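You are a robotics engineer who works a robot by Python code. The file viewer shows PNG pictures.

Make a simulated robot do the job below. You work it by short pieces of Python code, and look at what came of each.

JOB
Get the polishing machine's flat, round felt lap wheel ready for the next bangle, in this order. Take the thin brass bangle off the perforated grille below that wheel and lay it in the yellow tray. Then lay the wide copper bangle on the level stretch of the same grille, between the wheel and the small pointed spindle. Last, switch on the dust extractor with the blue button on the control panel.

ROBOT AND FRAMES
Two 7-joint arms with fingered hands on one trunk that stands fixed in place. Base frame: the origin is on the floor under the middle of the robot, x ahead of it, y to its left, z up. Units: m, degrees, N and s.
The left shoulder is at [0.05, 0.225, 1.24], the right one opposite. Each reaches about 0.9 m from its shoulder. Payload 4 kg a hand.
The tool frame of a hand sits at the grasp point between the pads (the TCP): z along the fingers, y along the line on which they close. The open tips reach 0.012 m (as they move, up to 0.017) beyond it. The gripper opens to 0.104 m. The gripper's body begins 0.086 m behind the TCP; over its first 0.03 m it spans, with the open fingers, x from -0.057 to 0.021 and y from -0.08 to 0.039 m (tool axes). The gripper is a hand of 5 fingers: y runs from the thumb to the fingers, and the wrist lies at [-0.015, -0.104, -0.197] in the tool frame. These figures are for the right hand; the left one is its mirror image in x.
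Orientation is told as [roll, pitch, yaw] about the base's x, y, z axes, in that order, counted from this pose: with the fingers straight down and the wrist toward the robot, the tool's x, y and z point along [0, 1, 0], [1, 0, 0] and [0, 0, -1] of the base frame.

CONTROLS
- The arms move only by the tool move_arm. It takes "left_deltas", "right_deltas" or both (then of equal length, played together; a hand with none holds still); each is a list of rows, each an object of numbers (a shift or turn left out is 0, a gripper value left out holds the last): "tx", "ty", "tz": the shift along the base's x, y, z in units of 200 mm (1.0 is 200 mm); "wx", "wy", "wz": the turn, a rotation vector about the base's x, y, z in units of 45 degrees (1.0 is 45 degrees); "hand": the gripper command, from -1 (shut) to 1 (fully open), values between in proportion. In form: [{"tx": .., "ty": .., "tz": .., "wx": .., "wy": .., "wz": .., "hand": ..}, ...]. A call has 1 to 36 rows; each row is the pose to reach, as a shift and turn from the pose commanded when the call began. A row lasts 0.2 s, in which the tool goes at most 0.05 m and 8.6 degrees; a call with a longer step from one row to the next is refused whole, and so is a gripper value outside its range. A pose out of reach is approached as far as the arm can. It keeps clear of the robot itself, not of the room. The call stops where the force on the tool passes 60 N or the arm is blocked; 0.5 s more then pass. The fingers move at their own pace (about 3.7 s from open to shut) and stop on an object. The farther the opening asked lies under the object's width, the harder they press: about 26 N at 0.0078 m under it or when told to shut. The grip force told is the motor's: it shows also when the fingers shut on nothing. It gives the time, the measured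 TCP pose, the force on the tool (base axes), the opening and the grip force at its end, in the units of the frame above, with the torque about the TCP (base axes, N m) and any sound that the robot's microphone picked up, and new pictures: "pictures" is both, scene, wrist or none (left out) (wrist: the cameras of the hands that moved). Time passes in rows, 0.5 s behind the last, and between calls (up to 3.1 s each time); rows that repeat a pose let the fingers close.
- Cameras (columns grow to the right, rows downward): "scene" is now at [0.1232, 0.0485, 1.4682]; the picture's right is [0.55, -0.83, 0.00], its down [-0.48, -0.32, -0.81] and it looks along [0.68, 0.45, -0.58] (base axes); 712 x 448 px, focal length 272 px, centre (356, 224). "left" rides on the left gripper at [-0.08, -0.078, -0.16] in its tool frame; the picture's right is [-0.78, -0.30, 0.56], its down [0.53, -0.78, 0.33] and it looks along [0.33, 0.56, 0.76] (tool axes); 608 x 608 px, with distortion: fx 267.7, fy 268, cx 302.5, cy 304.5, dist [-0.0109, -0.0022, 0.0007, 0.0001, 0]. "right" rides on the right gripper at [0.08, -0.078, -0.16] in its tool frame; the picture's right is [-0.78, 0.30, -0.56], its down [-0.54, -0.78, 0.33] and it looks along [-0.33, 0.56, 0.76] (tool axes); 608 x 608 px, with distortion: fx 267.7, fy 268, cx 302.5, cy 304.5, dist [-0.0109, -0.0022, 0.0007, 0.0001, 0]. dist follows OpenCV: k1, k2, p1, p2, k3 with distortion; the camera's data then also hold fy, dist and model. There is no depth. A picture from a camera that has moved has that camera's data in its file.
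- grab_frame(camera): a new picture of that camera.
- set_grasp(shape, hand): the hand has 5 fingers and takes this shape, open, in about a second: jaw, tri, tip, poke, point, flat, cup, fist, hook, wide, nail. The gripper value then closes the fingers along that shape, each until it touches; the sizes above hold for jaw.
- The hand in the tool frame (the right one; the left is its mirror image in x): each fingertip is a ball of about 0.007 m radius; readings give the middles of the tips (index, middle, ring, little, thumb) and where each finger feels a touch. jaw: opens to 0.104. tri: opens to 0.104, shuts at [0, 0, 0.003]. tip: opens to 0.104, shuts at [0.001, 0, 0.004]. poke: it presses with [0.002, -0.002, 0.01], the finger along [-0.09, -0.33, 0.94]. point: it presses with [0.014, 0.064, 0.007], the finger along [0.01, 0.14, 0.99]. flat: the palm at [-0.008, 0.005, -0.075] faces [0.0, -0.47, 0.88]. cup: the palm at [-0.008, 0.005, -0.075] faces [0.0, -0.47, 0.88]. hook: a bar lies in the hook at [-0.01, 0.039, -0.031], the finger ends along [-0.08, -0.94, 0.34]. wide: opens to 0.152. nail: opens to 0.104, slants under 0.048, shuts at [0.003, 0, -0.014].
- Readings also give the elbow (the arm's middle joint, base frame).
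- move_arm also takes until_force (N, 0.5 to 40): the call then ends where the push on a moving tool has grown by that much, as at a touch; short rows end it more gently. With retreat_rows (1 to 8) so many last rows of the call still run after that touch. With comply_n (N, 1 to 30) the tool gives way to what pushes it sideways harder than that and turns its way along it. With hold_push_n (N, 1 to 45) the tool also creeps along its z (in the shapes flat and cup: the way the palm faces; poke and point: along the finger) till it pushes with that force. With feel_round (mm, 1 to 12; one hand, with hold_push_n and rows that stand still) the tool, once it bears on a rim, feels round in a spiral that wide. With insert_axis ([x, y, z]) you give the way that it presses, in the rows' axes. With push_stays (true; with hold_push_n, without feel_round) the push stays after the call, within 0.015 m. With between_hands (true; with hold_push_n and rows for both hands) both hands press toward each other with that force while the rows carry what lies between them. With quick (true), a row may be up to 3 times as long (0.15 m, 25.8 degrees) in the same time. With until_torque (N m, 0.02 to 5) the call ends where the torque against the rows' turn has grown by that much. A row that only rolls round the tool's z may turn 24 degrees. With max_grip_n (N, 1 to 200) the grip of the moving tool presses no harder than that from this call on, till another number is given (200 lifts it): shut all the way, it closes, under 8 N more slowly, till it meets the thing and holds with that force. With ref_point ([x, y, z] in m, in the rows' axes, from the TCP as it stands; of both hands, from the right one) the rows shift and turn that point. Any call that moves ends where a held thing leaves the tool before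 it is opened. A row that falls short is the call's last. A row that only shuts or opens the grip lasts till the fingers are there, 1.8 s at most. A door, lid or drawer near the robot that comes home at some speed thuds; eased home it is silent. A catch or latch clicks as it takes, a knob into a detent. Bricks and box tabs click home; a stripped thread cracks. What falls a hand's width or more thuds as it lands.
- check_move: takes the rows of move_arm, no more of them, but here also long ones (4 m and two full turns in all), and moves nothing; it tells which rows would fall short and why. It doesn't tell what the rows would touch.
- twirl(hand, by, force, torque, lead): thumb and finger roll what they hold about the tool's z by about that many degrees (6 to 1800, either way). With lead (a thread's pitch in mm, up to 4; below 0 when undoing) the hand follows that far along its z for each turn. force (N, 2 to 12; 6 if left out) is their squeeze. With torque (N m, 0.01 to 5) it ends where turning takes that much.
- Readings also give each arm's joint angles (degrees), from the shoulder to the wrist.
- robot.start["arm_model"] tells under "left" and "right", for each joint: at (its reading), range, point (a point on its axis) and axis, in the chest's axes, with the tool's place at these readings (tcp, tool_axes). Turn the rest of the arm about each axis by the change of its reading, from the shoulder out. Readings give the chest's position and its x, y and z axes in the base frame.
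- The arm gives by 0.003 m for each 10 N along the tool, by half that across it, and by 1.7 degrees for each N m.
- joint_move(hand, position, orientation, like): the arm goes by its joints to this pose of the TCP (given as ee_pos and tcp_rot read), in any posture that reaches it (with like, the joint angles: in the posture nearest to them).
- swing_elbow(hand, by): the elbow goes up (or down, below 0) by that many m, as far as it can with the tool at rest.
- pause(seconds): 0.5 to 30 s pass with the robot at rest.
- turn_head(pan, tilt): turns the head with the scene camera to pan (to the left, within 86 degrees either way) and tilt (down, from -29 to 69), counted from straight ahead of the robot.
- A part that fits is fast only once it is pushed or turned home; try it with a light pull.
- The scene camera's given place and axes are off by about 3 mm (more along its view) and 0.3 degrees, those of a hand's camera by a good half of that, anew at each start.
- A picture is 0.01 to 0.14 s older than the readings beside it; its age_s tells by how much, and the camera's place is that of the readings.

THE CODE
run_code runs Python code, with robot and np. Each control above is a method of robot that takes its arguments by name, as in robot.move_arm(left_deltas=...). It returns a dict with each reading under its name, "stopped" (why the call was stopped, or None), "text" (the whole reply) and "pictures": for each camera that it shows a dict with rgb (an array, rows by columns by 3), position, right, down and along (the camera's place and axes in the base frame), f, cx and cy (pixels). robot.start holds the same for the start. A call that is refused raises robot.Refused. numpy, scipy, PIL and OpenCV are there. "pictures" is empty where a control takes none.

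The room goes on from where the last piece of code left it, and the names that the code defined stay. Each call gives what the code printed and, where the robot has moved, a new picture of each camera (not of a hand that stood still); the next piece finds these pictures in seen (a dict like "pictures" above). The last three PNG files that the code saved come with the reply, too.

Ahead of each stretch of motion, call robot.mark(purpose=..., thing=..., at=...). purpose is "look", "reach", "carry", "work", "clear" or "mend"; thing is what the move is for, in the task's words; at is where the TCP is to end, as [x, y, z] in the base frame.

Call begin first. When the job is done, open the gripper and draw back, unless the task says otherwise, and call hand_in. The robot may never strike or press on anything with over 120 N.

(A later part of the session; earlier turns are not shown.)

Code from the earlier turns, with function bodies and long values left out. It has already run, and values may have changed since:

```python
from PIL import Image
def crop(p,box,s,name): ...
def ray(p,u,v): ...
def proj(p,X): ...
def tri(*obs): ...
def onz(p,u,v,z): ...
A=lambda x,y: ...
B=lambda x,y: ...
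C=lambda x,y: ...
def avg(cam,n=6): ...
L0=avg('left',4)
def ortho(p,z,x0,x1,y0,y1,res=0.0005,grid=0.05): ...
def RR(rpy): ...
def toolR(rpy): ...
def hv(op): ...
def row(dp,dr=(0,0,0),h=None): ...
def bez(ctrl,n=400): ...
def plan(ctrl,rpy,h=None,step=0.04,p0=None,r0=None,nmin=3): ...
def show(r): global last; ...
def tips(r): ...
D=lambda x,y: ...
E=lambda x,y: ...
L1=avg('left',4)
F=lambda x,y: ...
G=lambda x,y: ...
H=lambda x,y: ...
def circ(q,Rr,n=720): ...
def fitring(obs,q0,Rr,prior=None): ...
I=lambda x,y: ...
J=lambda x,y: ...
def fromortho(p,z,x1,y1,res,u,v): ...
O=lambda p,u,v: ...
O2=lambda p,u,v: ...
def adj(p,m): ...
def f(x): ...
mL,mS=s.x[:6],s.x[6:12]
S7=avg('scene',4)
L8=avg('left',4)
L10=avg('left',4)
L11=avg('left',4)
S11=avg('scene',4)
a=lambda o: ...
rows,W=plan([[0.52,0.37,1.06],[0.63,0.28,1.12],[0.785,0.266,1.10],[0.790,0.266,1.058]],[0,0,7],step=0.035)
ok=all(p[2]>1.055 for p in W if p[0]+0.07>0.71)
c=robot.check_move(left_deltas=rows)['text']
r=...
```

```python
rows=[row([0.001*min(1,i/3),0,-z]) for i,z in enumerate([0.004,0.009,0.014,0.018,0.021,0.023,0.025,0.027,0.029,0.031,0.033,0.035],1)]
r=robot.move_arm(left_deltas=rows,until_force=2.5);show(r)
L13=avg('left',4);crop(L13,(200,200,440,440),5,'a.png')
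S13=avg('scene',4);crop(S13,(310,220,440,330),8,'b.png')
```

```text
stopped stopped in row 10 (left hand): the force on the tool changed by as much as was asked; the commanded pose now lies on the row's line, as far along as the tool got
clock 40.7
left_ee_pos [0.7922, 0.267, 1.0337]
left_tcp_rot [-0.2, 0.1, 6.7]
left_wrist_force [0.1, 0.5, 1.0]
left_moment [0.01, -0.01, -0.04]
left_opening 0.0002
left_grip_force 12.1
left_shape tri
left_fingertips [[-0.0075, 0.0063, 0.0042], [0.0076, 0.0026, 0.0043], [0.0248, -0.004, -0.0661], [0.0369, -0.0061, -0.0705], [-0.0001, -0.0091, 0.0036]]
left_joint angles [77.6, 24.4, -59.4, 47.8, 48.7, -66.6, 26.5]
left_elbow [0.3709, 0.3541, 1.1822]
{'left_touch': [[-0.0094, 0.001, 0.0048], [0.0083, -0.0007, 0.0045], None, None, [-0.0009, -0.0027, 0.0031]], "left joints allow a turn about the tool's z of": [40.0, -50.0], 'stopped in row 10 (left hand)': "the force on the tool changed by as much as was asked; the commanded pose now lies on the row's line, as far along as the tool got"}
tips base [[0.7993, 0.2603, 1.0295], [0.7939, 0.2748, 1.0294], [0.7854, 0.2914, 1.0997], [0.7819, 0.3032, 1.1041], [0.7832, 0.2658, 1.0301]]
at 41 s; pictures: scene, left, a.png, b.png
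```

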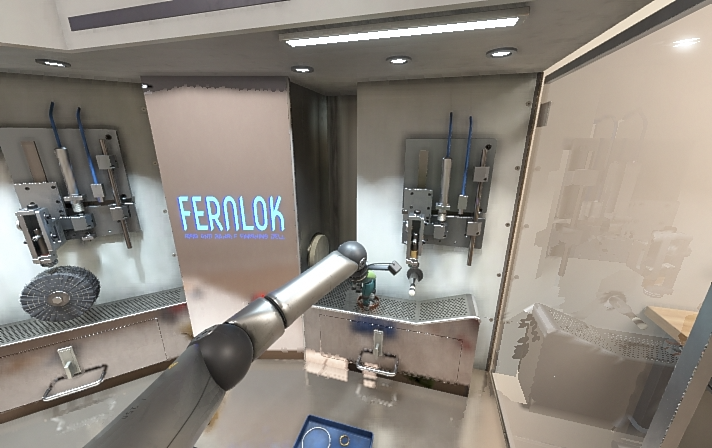

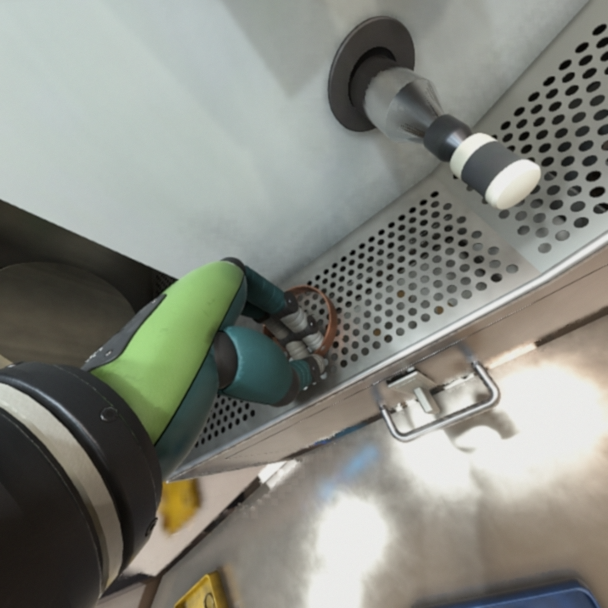

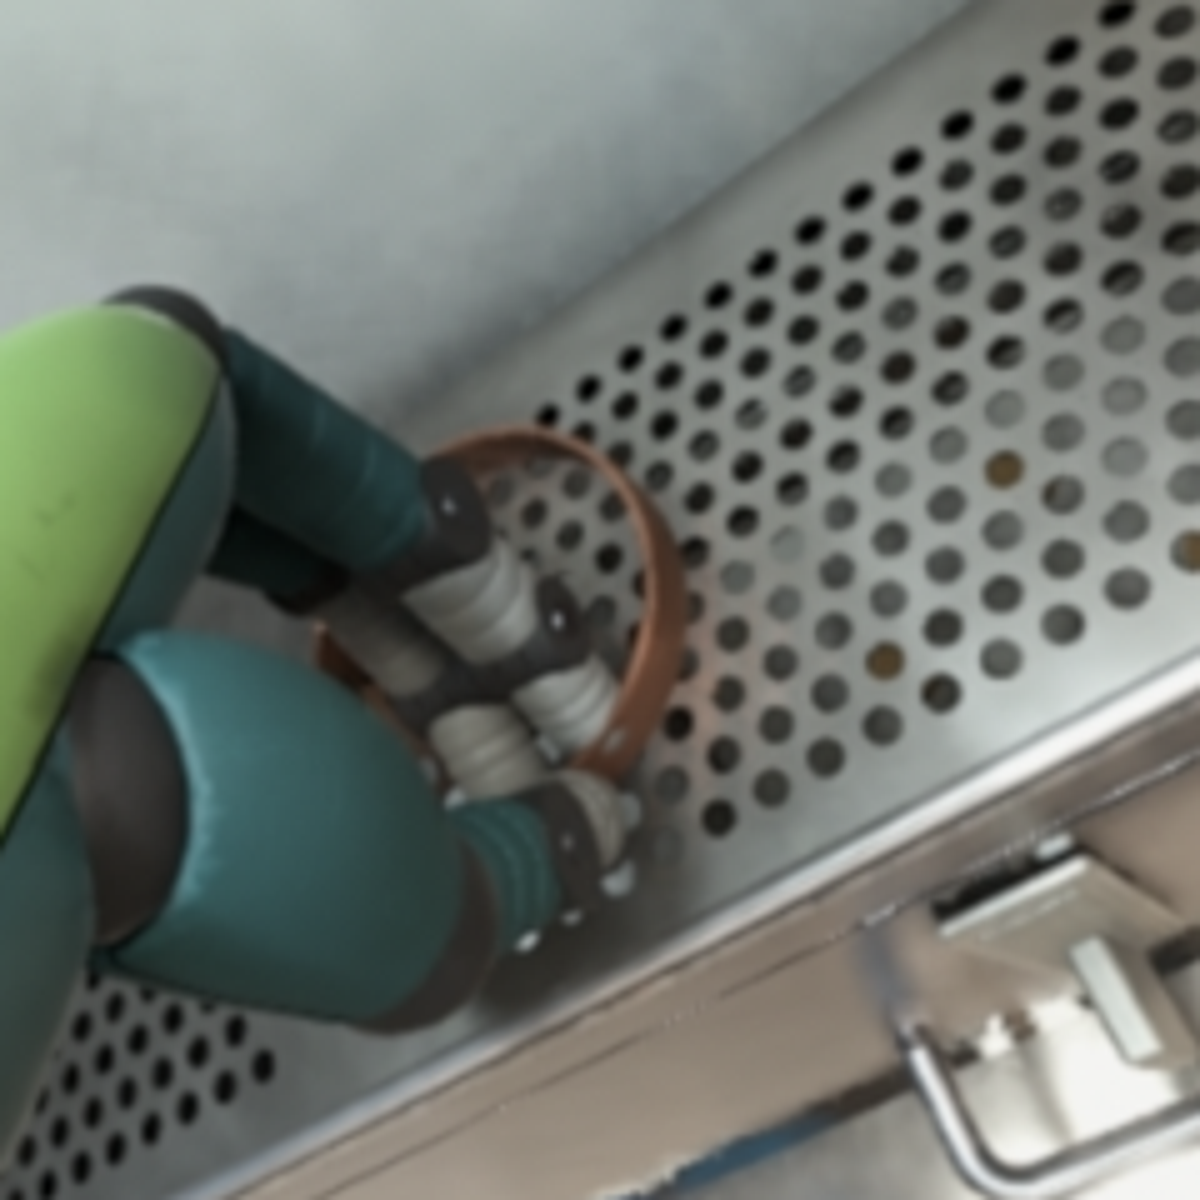

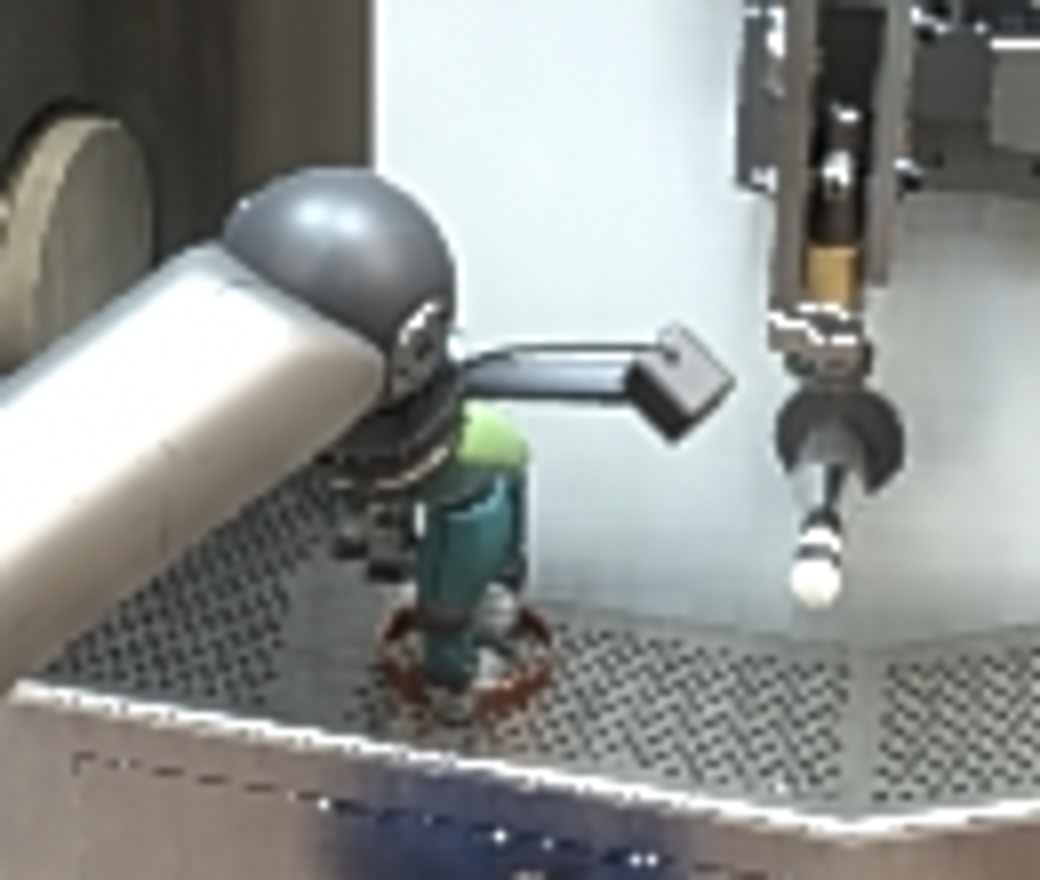

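```python
robot.mark(purpose='clear',thing='wide copper bangle',at=[0.67,0.30,1.085])
h=hv(0.022)
rows,W=plan([[0.795,0.267,1.085],[0.77,0.27,1.10],[0.67,0.30,1.085]],[0,0,7],h=h,step=0.028)
rows=[row([0,0,0],h=h)]+rows
print(W.round(3))
r=robot.move_arm(left_deltas=rows);show(r)
L14=avg('left',4)
S14=avg('scene',4);crop(S14,(310,220,440,330),8,'b.png')
ortho(adj(L14,mL),1.024,0.72,0.92,0.1,0.48,res=0.0003,grid=0.02).save('a.png')
ims=[ortho(adj(p,mL),0.842,0.34,0.43,0.35,0.53,res=0.0002,grid=0.02) for p in (L8,L0)]
W_=Image.new('RGB',(ims[0].width,ims[0].height*2));W_.paste(ims[0],(0,0));W_.paste(ims[1],(0,ims[0].height));W_.save('c.png')
```

```text
[[0.792 0.267 1.039]
 [0.791 0.267 1.054]
 [0.783 0.269 1.074]
 [0.762 0.274 1.087]
 [0.736 0.281 1.09 ]
 [0.711 0.288 1.09 ]
 [0.69  0.294 1.088]
 [0.675 0.298 1.086]
 [0.67  0.3   1.085]]
stopped None
clock 43.9
left_ee_pos [0.67, 0.3007, 1.0844]
left_tcp_rot [0.1, -0.1, 7.2]
left_wrist_force [0.5, 0.5, -0.2]
left_moment [-0.01, -0.01, 0.0]
left_opening 0.0213
left_grip_force 0.0
left_shape tri
left_fingertips [[-0.0079, 0.0191, 0.0044], [0.0089, 0.0175, 0.0043], [0.025, -0.007, -0.0555], [0.0357, -0.0077, -0.0621], [-0.0001, -0.0192, 0.0026]]
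left_joint angles [72.3, 45.7, -55.8, 87.0, 51.5, -81.8, 39.6]
left_elbow [0.2968, 0.4652, 1.1744]
{"left joints allow a turn about the tool's z of": [110.0, -120.0]}
tips base [[0.6899, 0.2953, 1.08], [0.6863, 0.3117, 1.0801], [0.6598, 0.3245, 1.1399], [0.6578, 0.335, 1.1465], [0.651, 0.2982, 1.0818]]
at 44 s; pictures: scene, left, b.png, a.png, c.png
```

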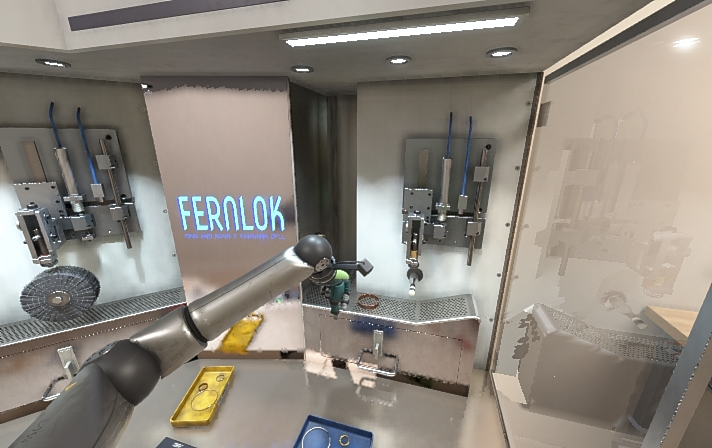

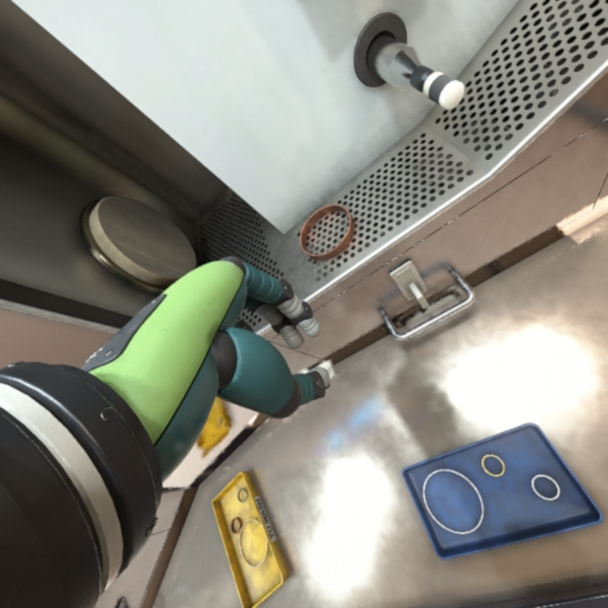

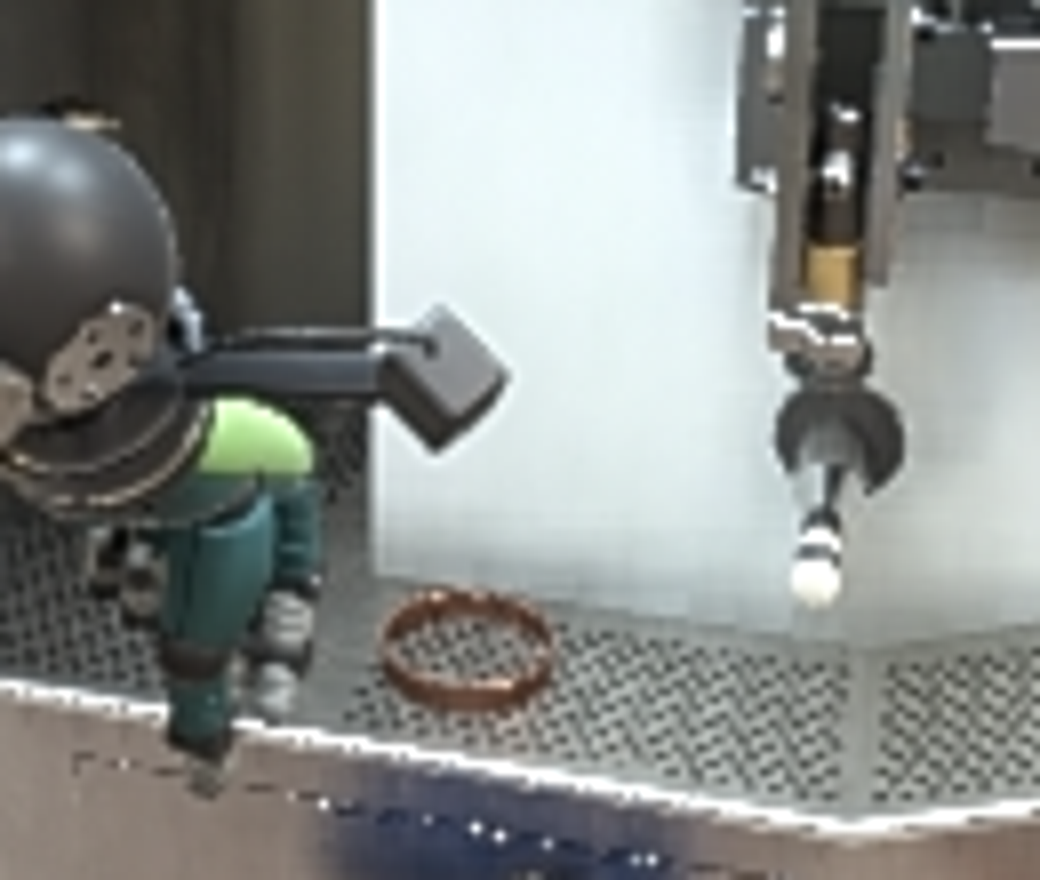

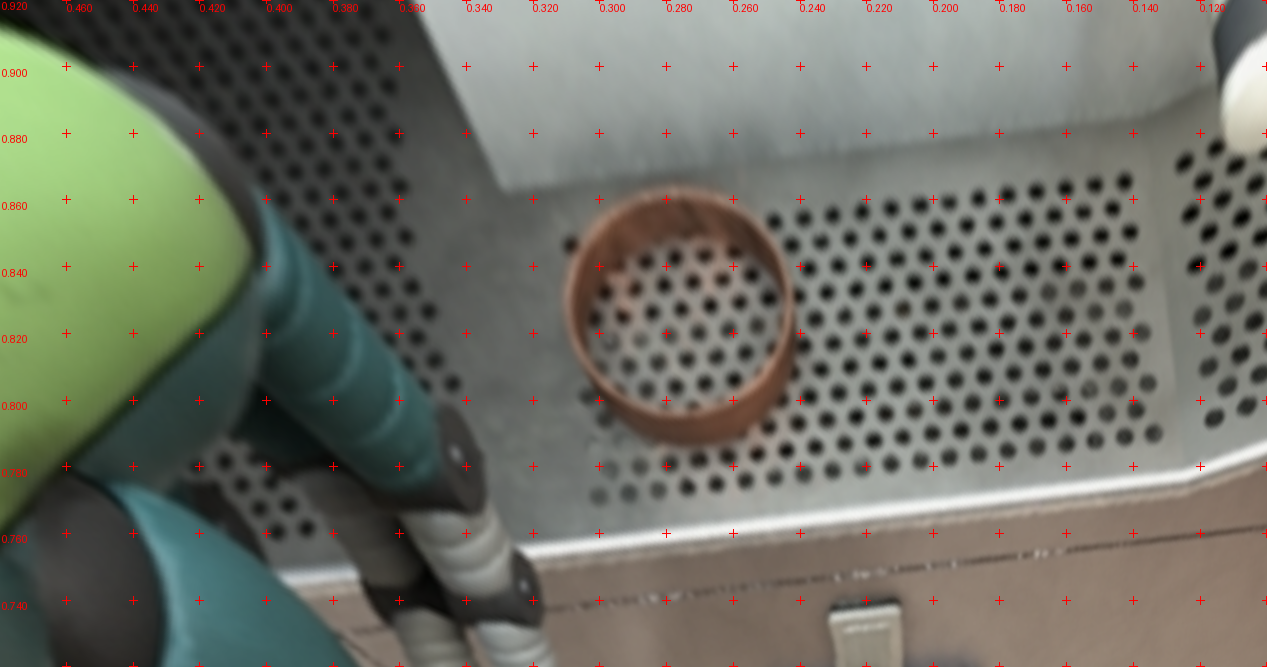

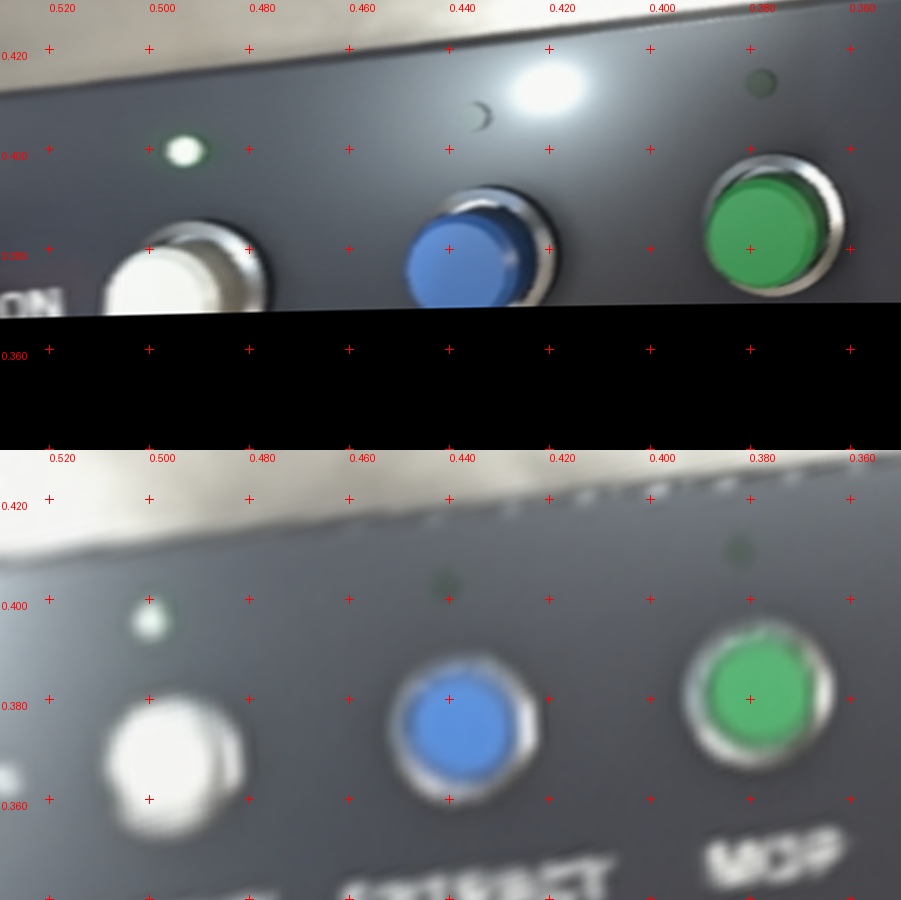

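```python
robot.mark(purpose='reach',thing='blue button on the control panel',at=[0.377,0.440,0.853])
r=robot.set_grasp(shape='poke',hand='left');show(r)
rows,W=plan([[0.50,0.38,1.06],[0.377,0.44,1.0],[0.377,0.440,0.872]],[0,0,7],step=0.04)
c=robot.check_move(left_deltas=rows)['text'];print(len(rows),c)
if 'every row is in reach' in c:
    r=robot.move_arm(left_deltas=rows);show(r)
    L15=avg('left',4);crop(L15,(200,240,440,480),5,'a.png')
    ortho(adj(L15,mL),0.842,0.33,0.43,0.35,0.53,res=0.0002,grid=0.02).save('b.png')
```

```text
stopped None
clock 45.5
left_ee_pos [0.6702, 0.3008, 1.0843]
left_tcp_rot [0.2, 0.0, 7.2]
left_wrist_force [0.9, 0.0, 0.3]
left_moment [-0.02, 0.0, 0.0]
left_opening 0.0
left_grip_force 0.1
left_shape poke
left_fingertips [[0.0001, 0.011, 0.0063], [0.0086, -0.0028, -0.0407], [0.0254, -0.0068, -0.0513], [0.0389, -0.0088, -0.0556], [-0.0363, 0.0397, -0.0318]]
left_joint angles [72.4, 45.7, -55.8, 86.9, 51.6, -81.8, 39.5]
left_elbow [0.2968, 0.4652, 1.1744]
{}
tips base [[0.6811, 0.3023, 1.078], [0.6664, 0.3088, 1.125], [0.6603, 0.325, 1.1357], [0.6566, 0.3381, 1.14], [0.7142, 0.2697, 1.116]]
16 every row is in reach
left fingertips at the last pose, as now bent (base frame): [[0.387, 0.44, 0.866], [0.372, 0.448, 0.913], [0.366, 0.463, 0.924], [0.362, 0.476, 0.928], [0.42, 0.407, 0.903]]
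stopped None
clock 49.1
left_ee_pos [0.3758, 0.4387, 0.872]
left_tcp_rot [0.1, 0.0, 7.2]
left_wrist_force [-1.1, 0.0, 0.1]
left_moment [0.0, -0.05, 0.0]
left_opening 0.0
left_grip_force 0.1
left_shape poke
left_fingertips [[-0.003, -0.0002, 0.0031], [0.0093, -0.0034, -0.0474], [0.0251, -0.0074, -0.0551], [0.0371, -0.0085, -0.0615], [-0.0059, -0.0028, -0.0406]]
left_joint angles [37.4, 97.3, -76.2, 124.5, 26.1, -34.4, 74.3]
left_elbow [0.0398, 0.5749, 1.263]
{"left joints allow a turn about the tool's z of": [10.0, -120.0]}
tips base [[0.376, 0.4357, 0.8689], [0.3713, 0.4474, 0.9194], [0.3653, 0.4626, 0.9271], [0.3627, 0.4743, 0.9336], [0.3738, 0.4324, 0.9126]]
at 49 s; pictures: scene, left, a.png, b.png
```

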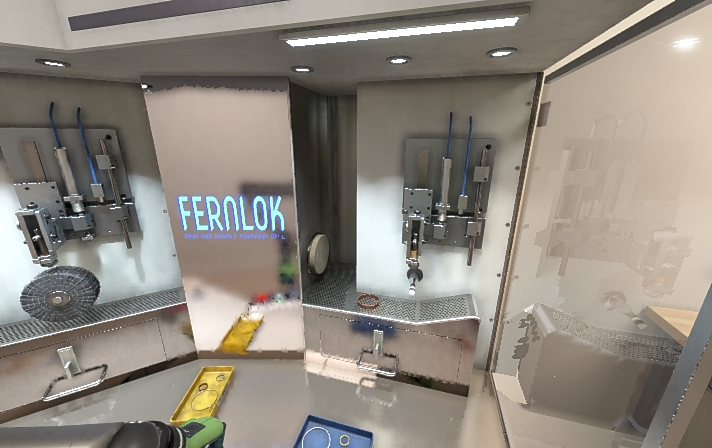

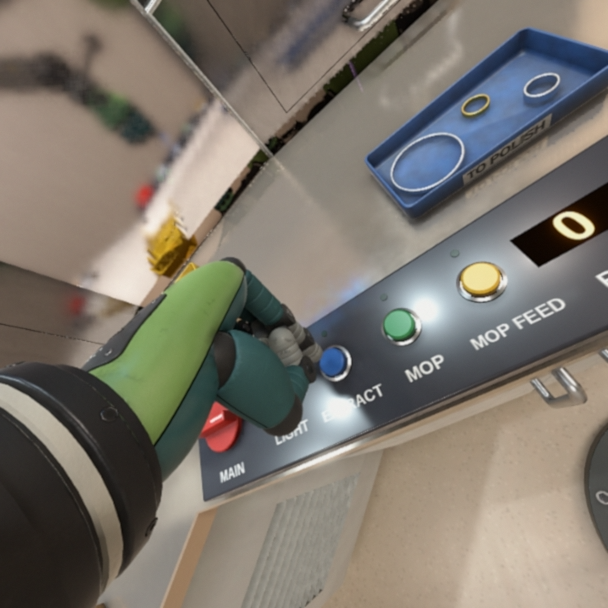

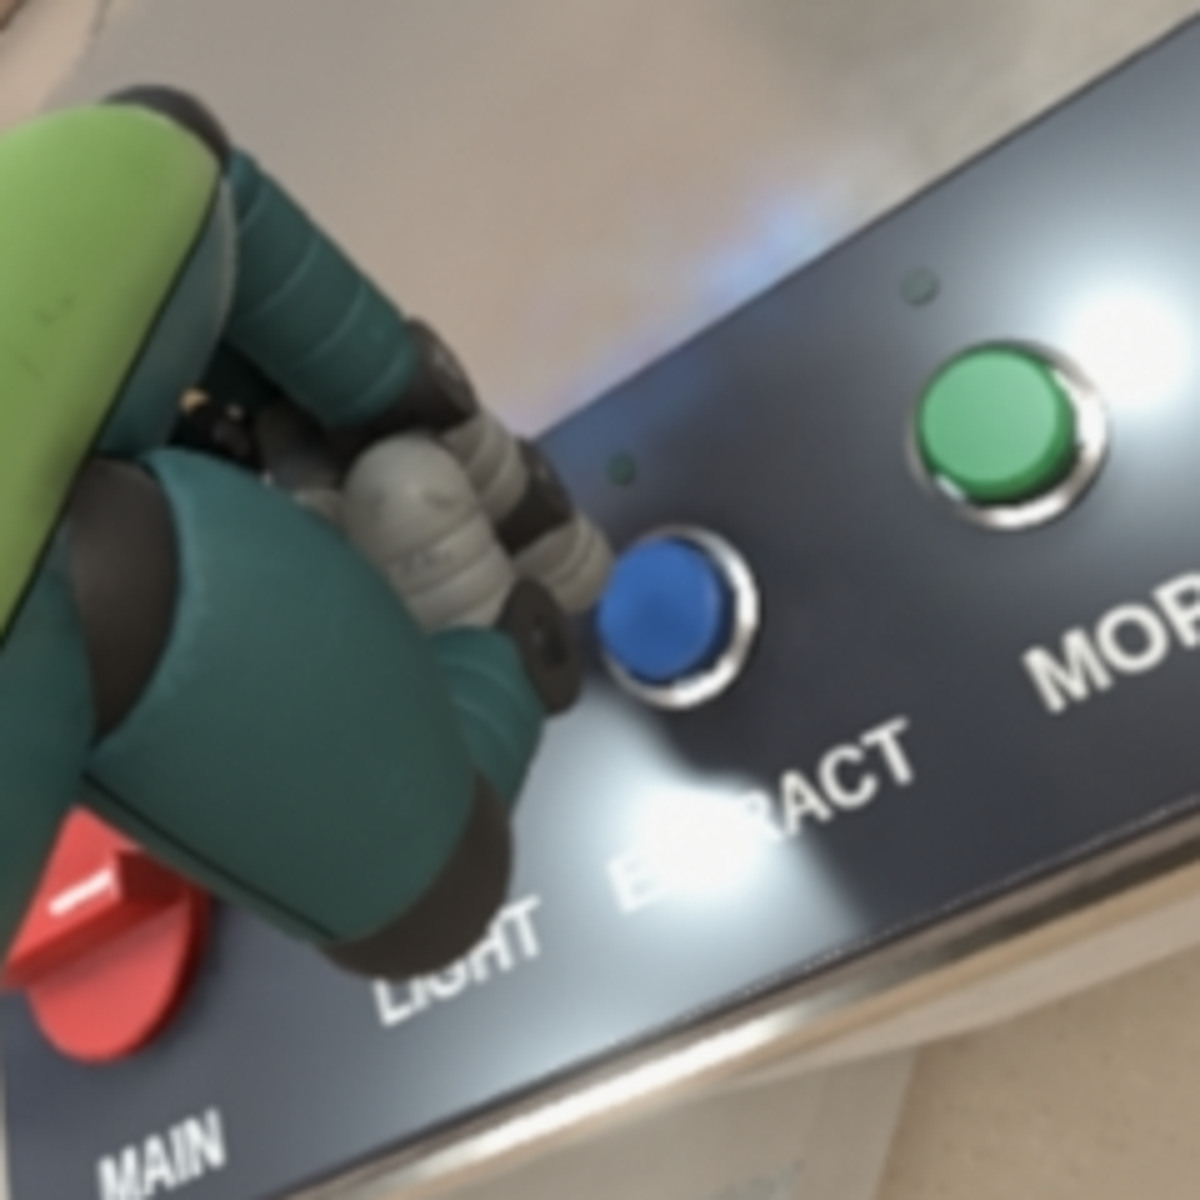

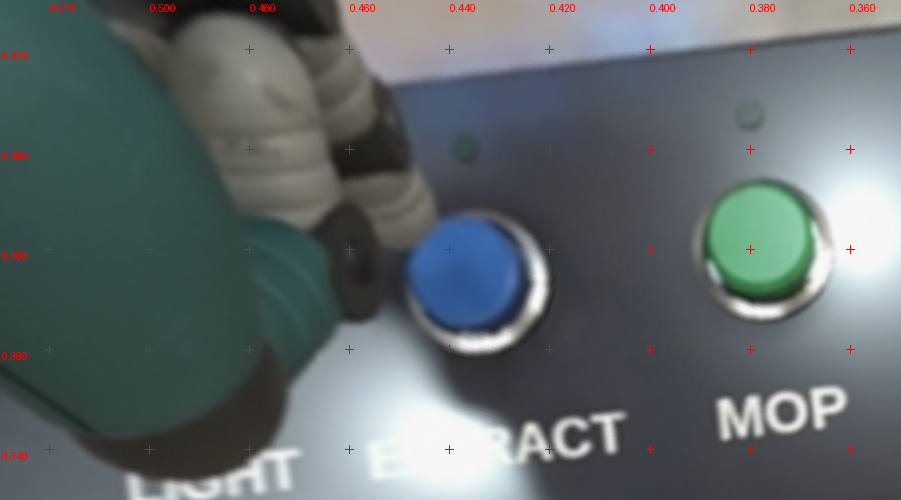

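```python
robot.mark(purpose='work',thing='blue button on the control panel',at=[0.376,0.4405,0.848])
zs=[0.005,0.010,0.014,0.017,0.019,0.021,0.023,0.025,0.027,0.029,0.031,0.033]
rows=[row([0,0.0018*min(1,i/2),-z]) for i,z in enumerate(zs,1)]+[row([0,0.0018,-0.033+d]) for d in (0.008,0.022,0.036)]
r=robot.move_arm(left_deltas=rows,until_force=9,retreat_rows=3);show(r);print(r['text'][:300])
L16=avg('left',4);crop(L16,(200,240,440,480),5,'a.png')
```

```text
stopped None
clock 52.6
left_ee_pos [0.3749, 0.4404, 0.8858]
left_tcp_rot [0.0, 0.1, 6.9]
left_wrist_force [0.0, 0.4, 0.2]
left_moment [0.01, -0.02, -0.02]
left_opening 0.0
left_grip_force 0.0
left_shape poke
left_fingertips [[-0.0025, 0.0013, 0.0041], [0.0093, -0.0034, -0.0474], [0.0251, -0.0074, -0.0551], [0.0371, -0.0085, -0.0615], [-0.0059, -0.0028, -0.0406]]
left_joint angles [37.0, 99.2, -74.1, 125.5, 29.8, -33.9, 71.5]
left_elbow [0.0299, 0.5728, 1.274]
{"left joints allow a turn about the tool's z of": [10.0, -120.0], 'a touch in row 9; it went on from row 13': '', 'heard': 'click'}
tips base [[0.3765, 0.4381, 0.8817], [0.3705, 0.4492, 0.9332], [0.3646, 0.4644, 0.9409], [0.3621, 0.4762, 0.9473], [0.3729, 0.4342, 0.9264]]
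clock: 52.6
left_ee_pos: [0.3749, 0.4404, 0.8858]
left_tcp_rot: [0.0, 0.1, 6.9]
left_wrist_force: [0.0, 0.4, 0.2]
left_moment: [0.01, -0.02, -0.02]
left_opening: 0.0
left_grip_force: 0.0
left_shape: poke
left_fingertips: [[-0.0025, 0.0013, 0.0041], [0.0093, -0.0034, -0.0474], [0.0251, -0.0074, -0.05
at 53 s; pictures: scene, left, a.png
```

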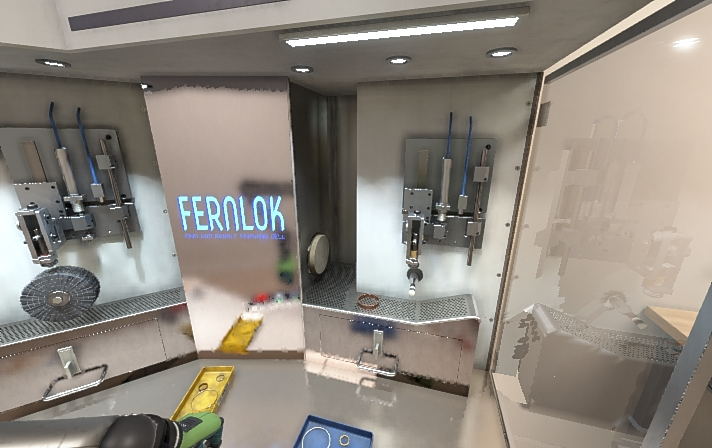

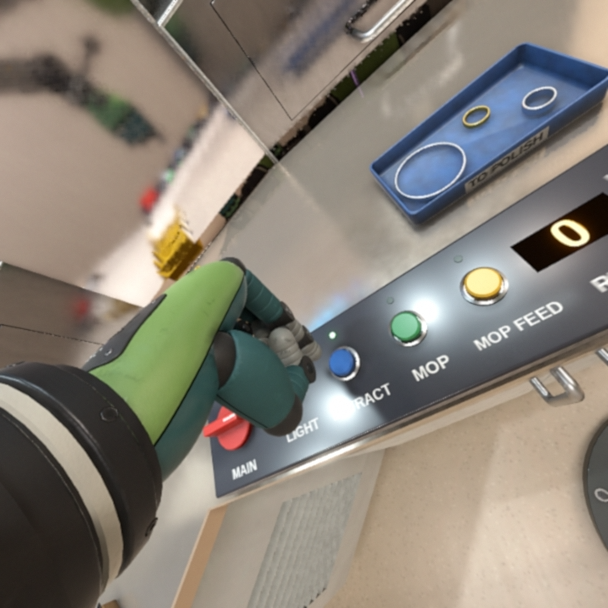

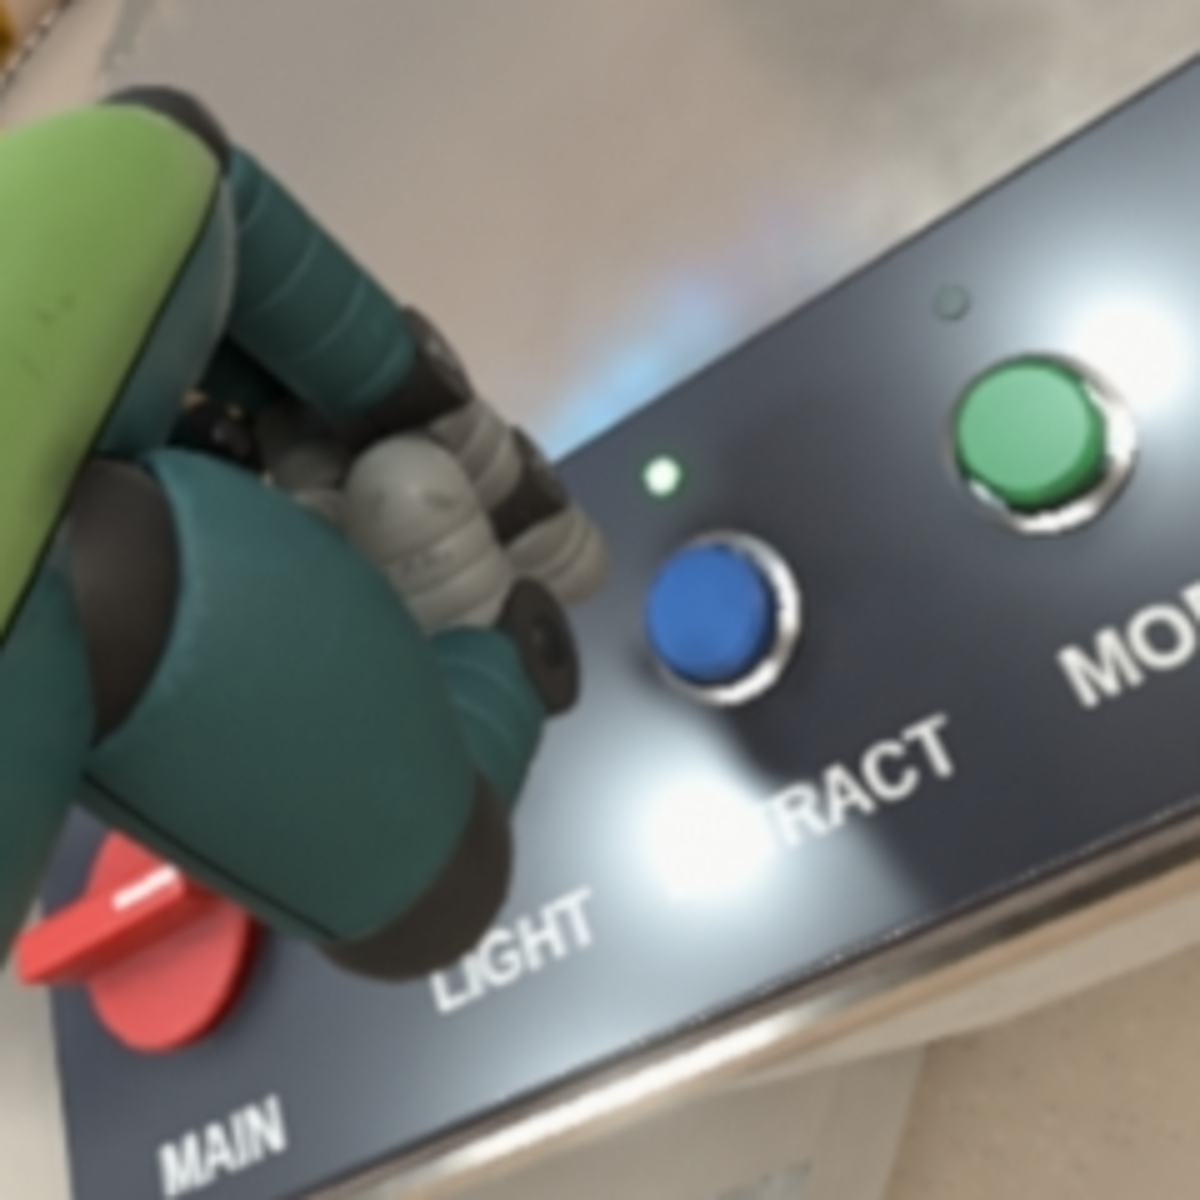

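```python
robot.mark(purpose='clear',thing='blue button on the control panel',at=[0.385,0.49,1.12])
rows,W=plan([[0.376,0.445,1.0],[0.385,0.49,1.12]],[0,0,15],h=1,step=0.042)
c=robot.check_move(left_deltas=rows)['text'];print(len(rows),c)
if 'every row is in reach' in c:
    r=robot.move_arm(left_deltas=rows);show(r)
    r=robot.set_grasp(shape='jaw',hand='left');show(r)
    L17=avg('left',4);crop(L17,(0,0,608,608),2,'a.png')
    S17=avg('scene',4);crop(S17,(140,220,480,448),4,'b.png')
    # tray shift
    K=lambda x,y:(adj(S7,mS),150+x/7-.5,340+y/7-.5)
    print(onz(*K(586,188),0.83)-onz(*a(J(848,236)),0.83),onz(*K(146,563),0.83)-onz(*a(J(236,768)),0.83))
```

```text
9 every row is in reach
left fingertips at the last pose, as now bent (base frame): [[0.388, 0.489, 1.119], [0.381, 0.498, 1.169], [0.373, 0.513, 1.177], [0.368, 0.524, 1.184], [0.385, 0.484, 1.163]]
stopped None
clock 54.9
left_ee_pos [0.3863, 0.4902, 1.1215]
left_tcp_rot [-0.2, -0.1, 15.1]
left_wrist_force [0.3, 0.0, -0.5]
left_moment [-0.03, -0.03, 0.03]
left_opening 0.0
left_grip_force 0.1
left_shape poke
left_fingertips [[-0.0025, 0.0013, 0.0041], [0.0093, -0.0034, -0.0474], [0.0251, -0.0074, -0.0551], [0.0371, -0.0085, -0.0615], [-0.0059, -0.0028, -0.0406]]
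left_joint angles [42.9, 117.4, -42.7, 124.6, 86.0, -50.7, 38.9]
left_elbow [-0.0416, 0.5433, 1.3582]
{"left joints allow a turn about the tool's z of": [120.0, -160.0]}
tips base [[0.3882, 0.4881, 1.1174], [0.3805, 0.4984, 1.1689], [0.3725, 0.5127, 1.1765], [0.3683, 0.524, 1.1829], [0.385, 0.4839, 1.1621]]
stopped None
clock 55.8
left_ee_pos [0.3866, 0.4902, 1.1213]
left_tcp_rot [-0.2, -0.1, 15.1]
left_wrist_force [0.5, 1.1, 0.4]
left_moment [0.01, 0.02, -0.02]
left_opening 0.092
left_grip_force 0.0
left_shape jaw
left_fingertips [[-0.0067, 0.0573, 0.003], [0.011, 0.0522, 0.0041], [0.0262, 0.0555, 0.0007], [0.0443, 0.0497, -0.0149], [-0.0011, -0.0551, 0.0027]]
left_joint angles [42.9, 117.3, -42.7, 124.5, 85.9, -50.7, 38.9]
left_elbow [-0.0433, 0.5412, 1.359]
{}
tips base [[0.4437, 0.4986, 1.1184], [0.4341, 0.5144, 1.1173], [0.4334, 0.53, 1.1206], [0.423, 0.546, 1.1361], [0.3337, 0.4748, 1.1185]]
[-0.0109 -0.0066  0.    ] [-0.009  -0.0026  0.    ]
at 61 s; pictures: scene, left, a.png, b.png
```

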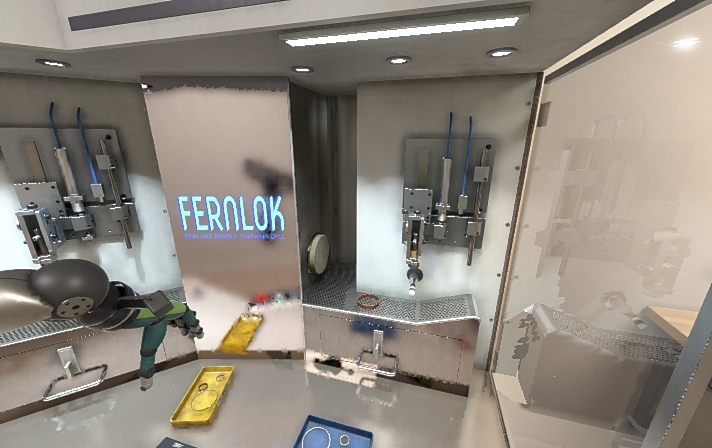

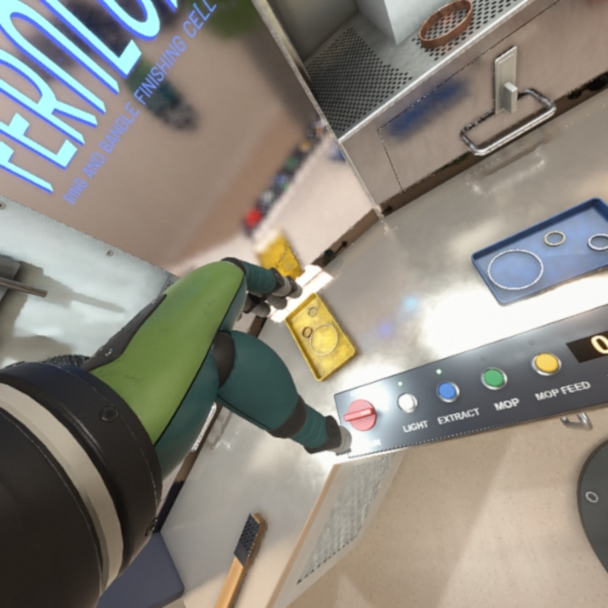

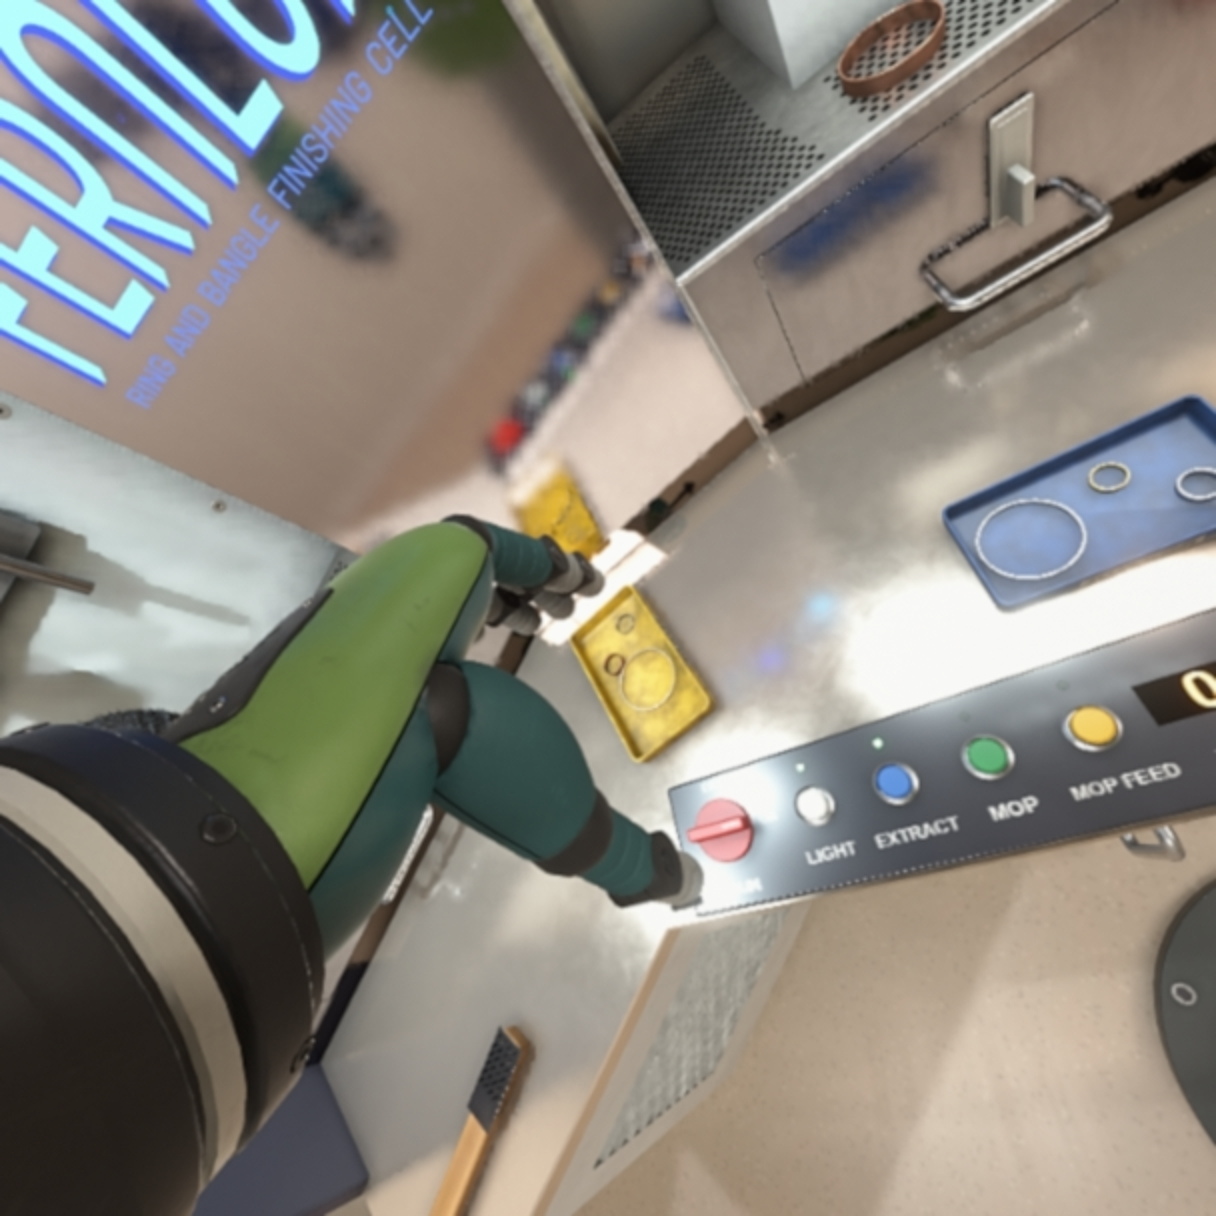

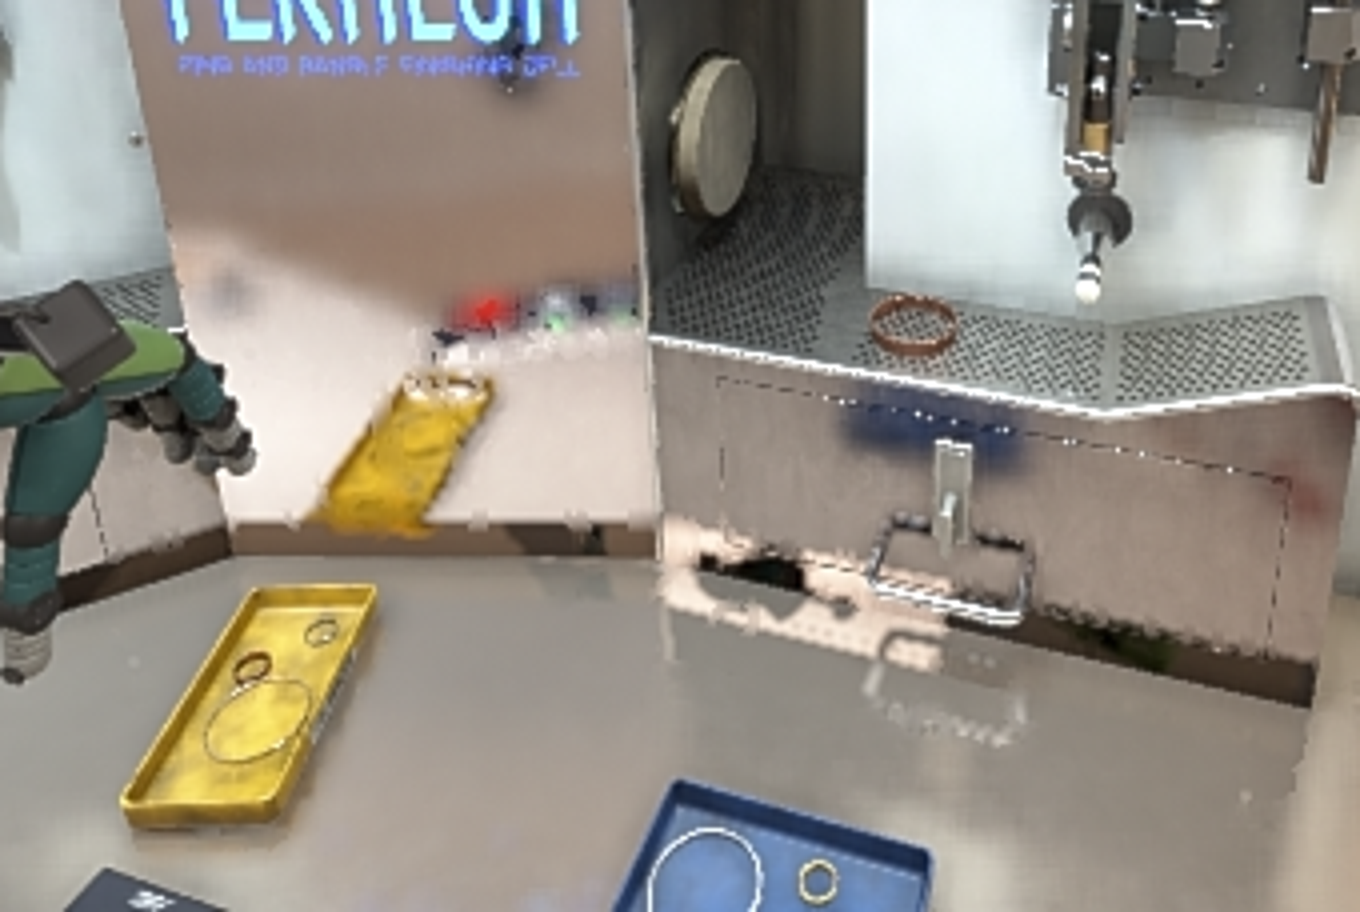

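Request:
hand_in()

```text
Handed in.
```

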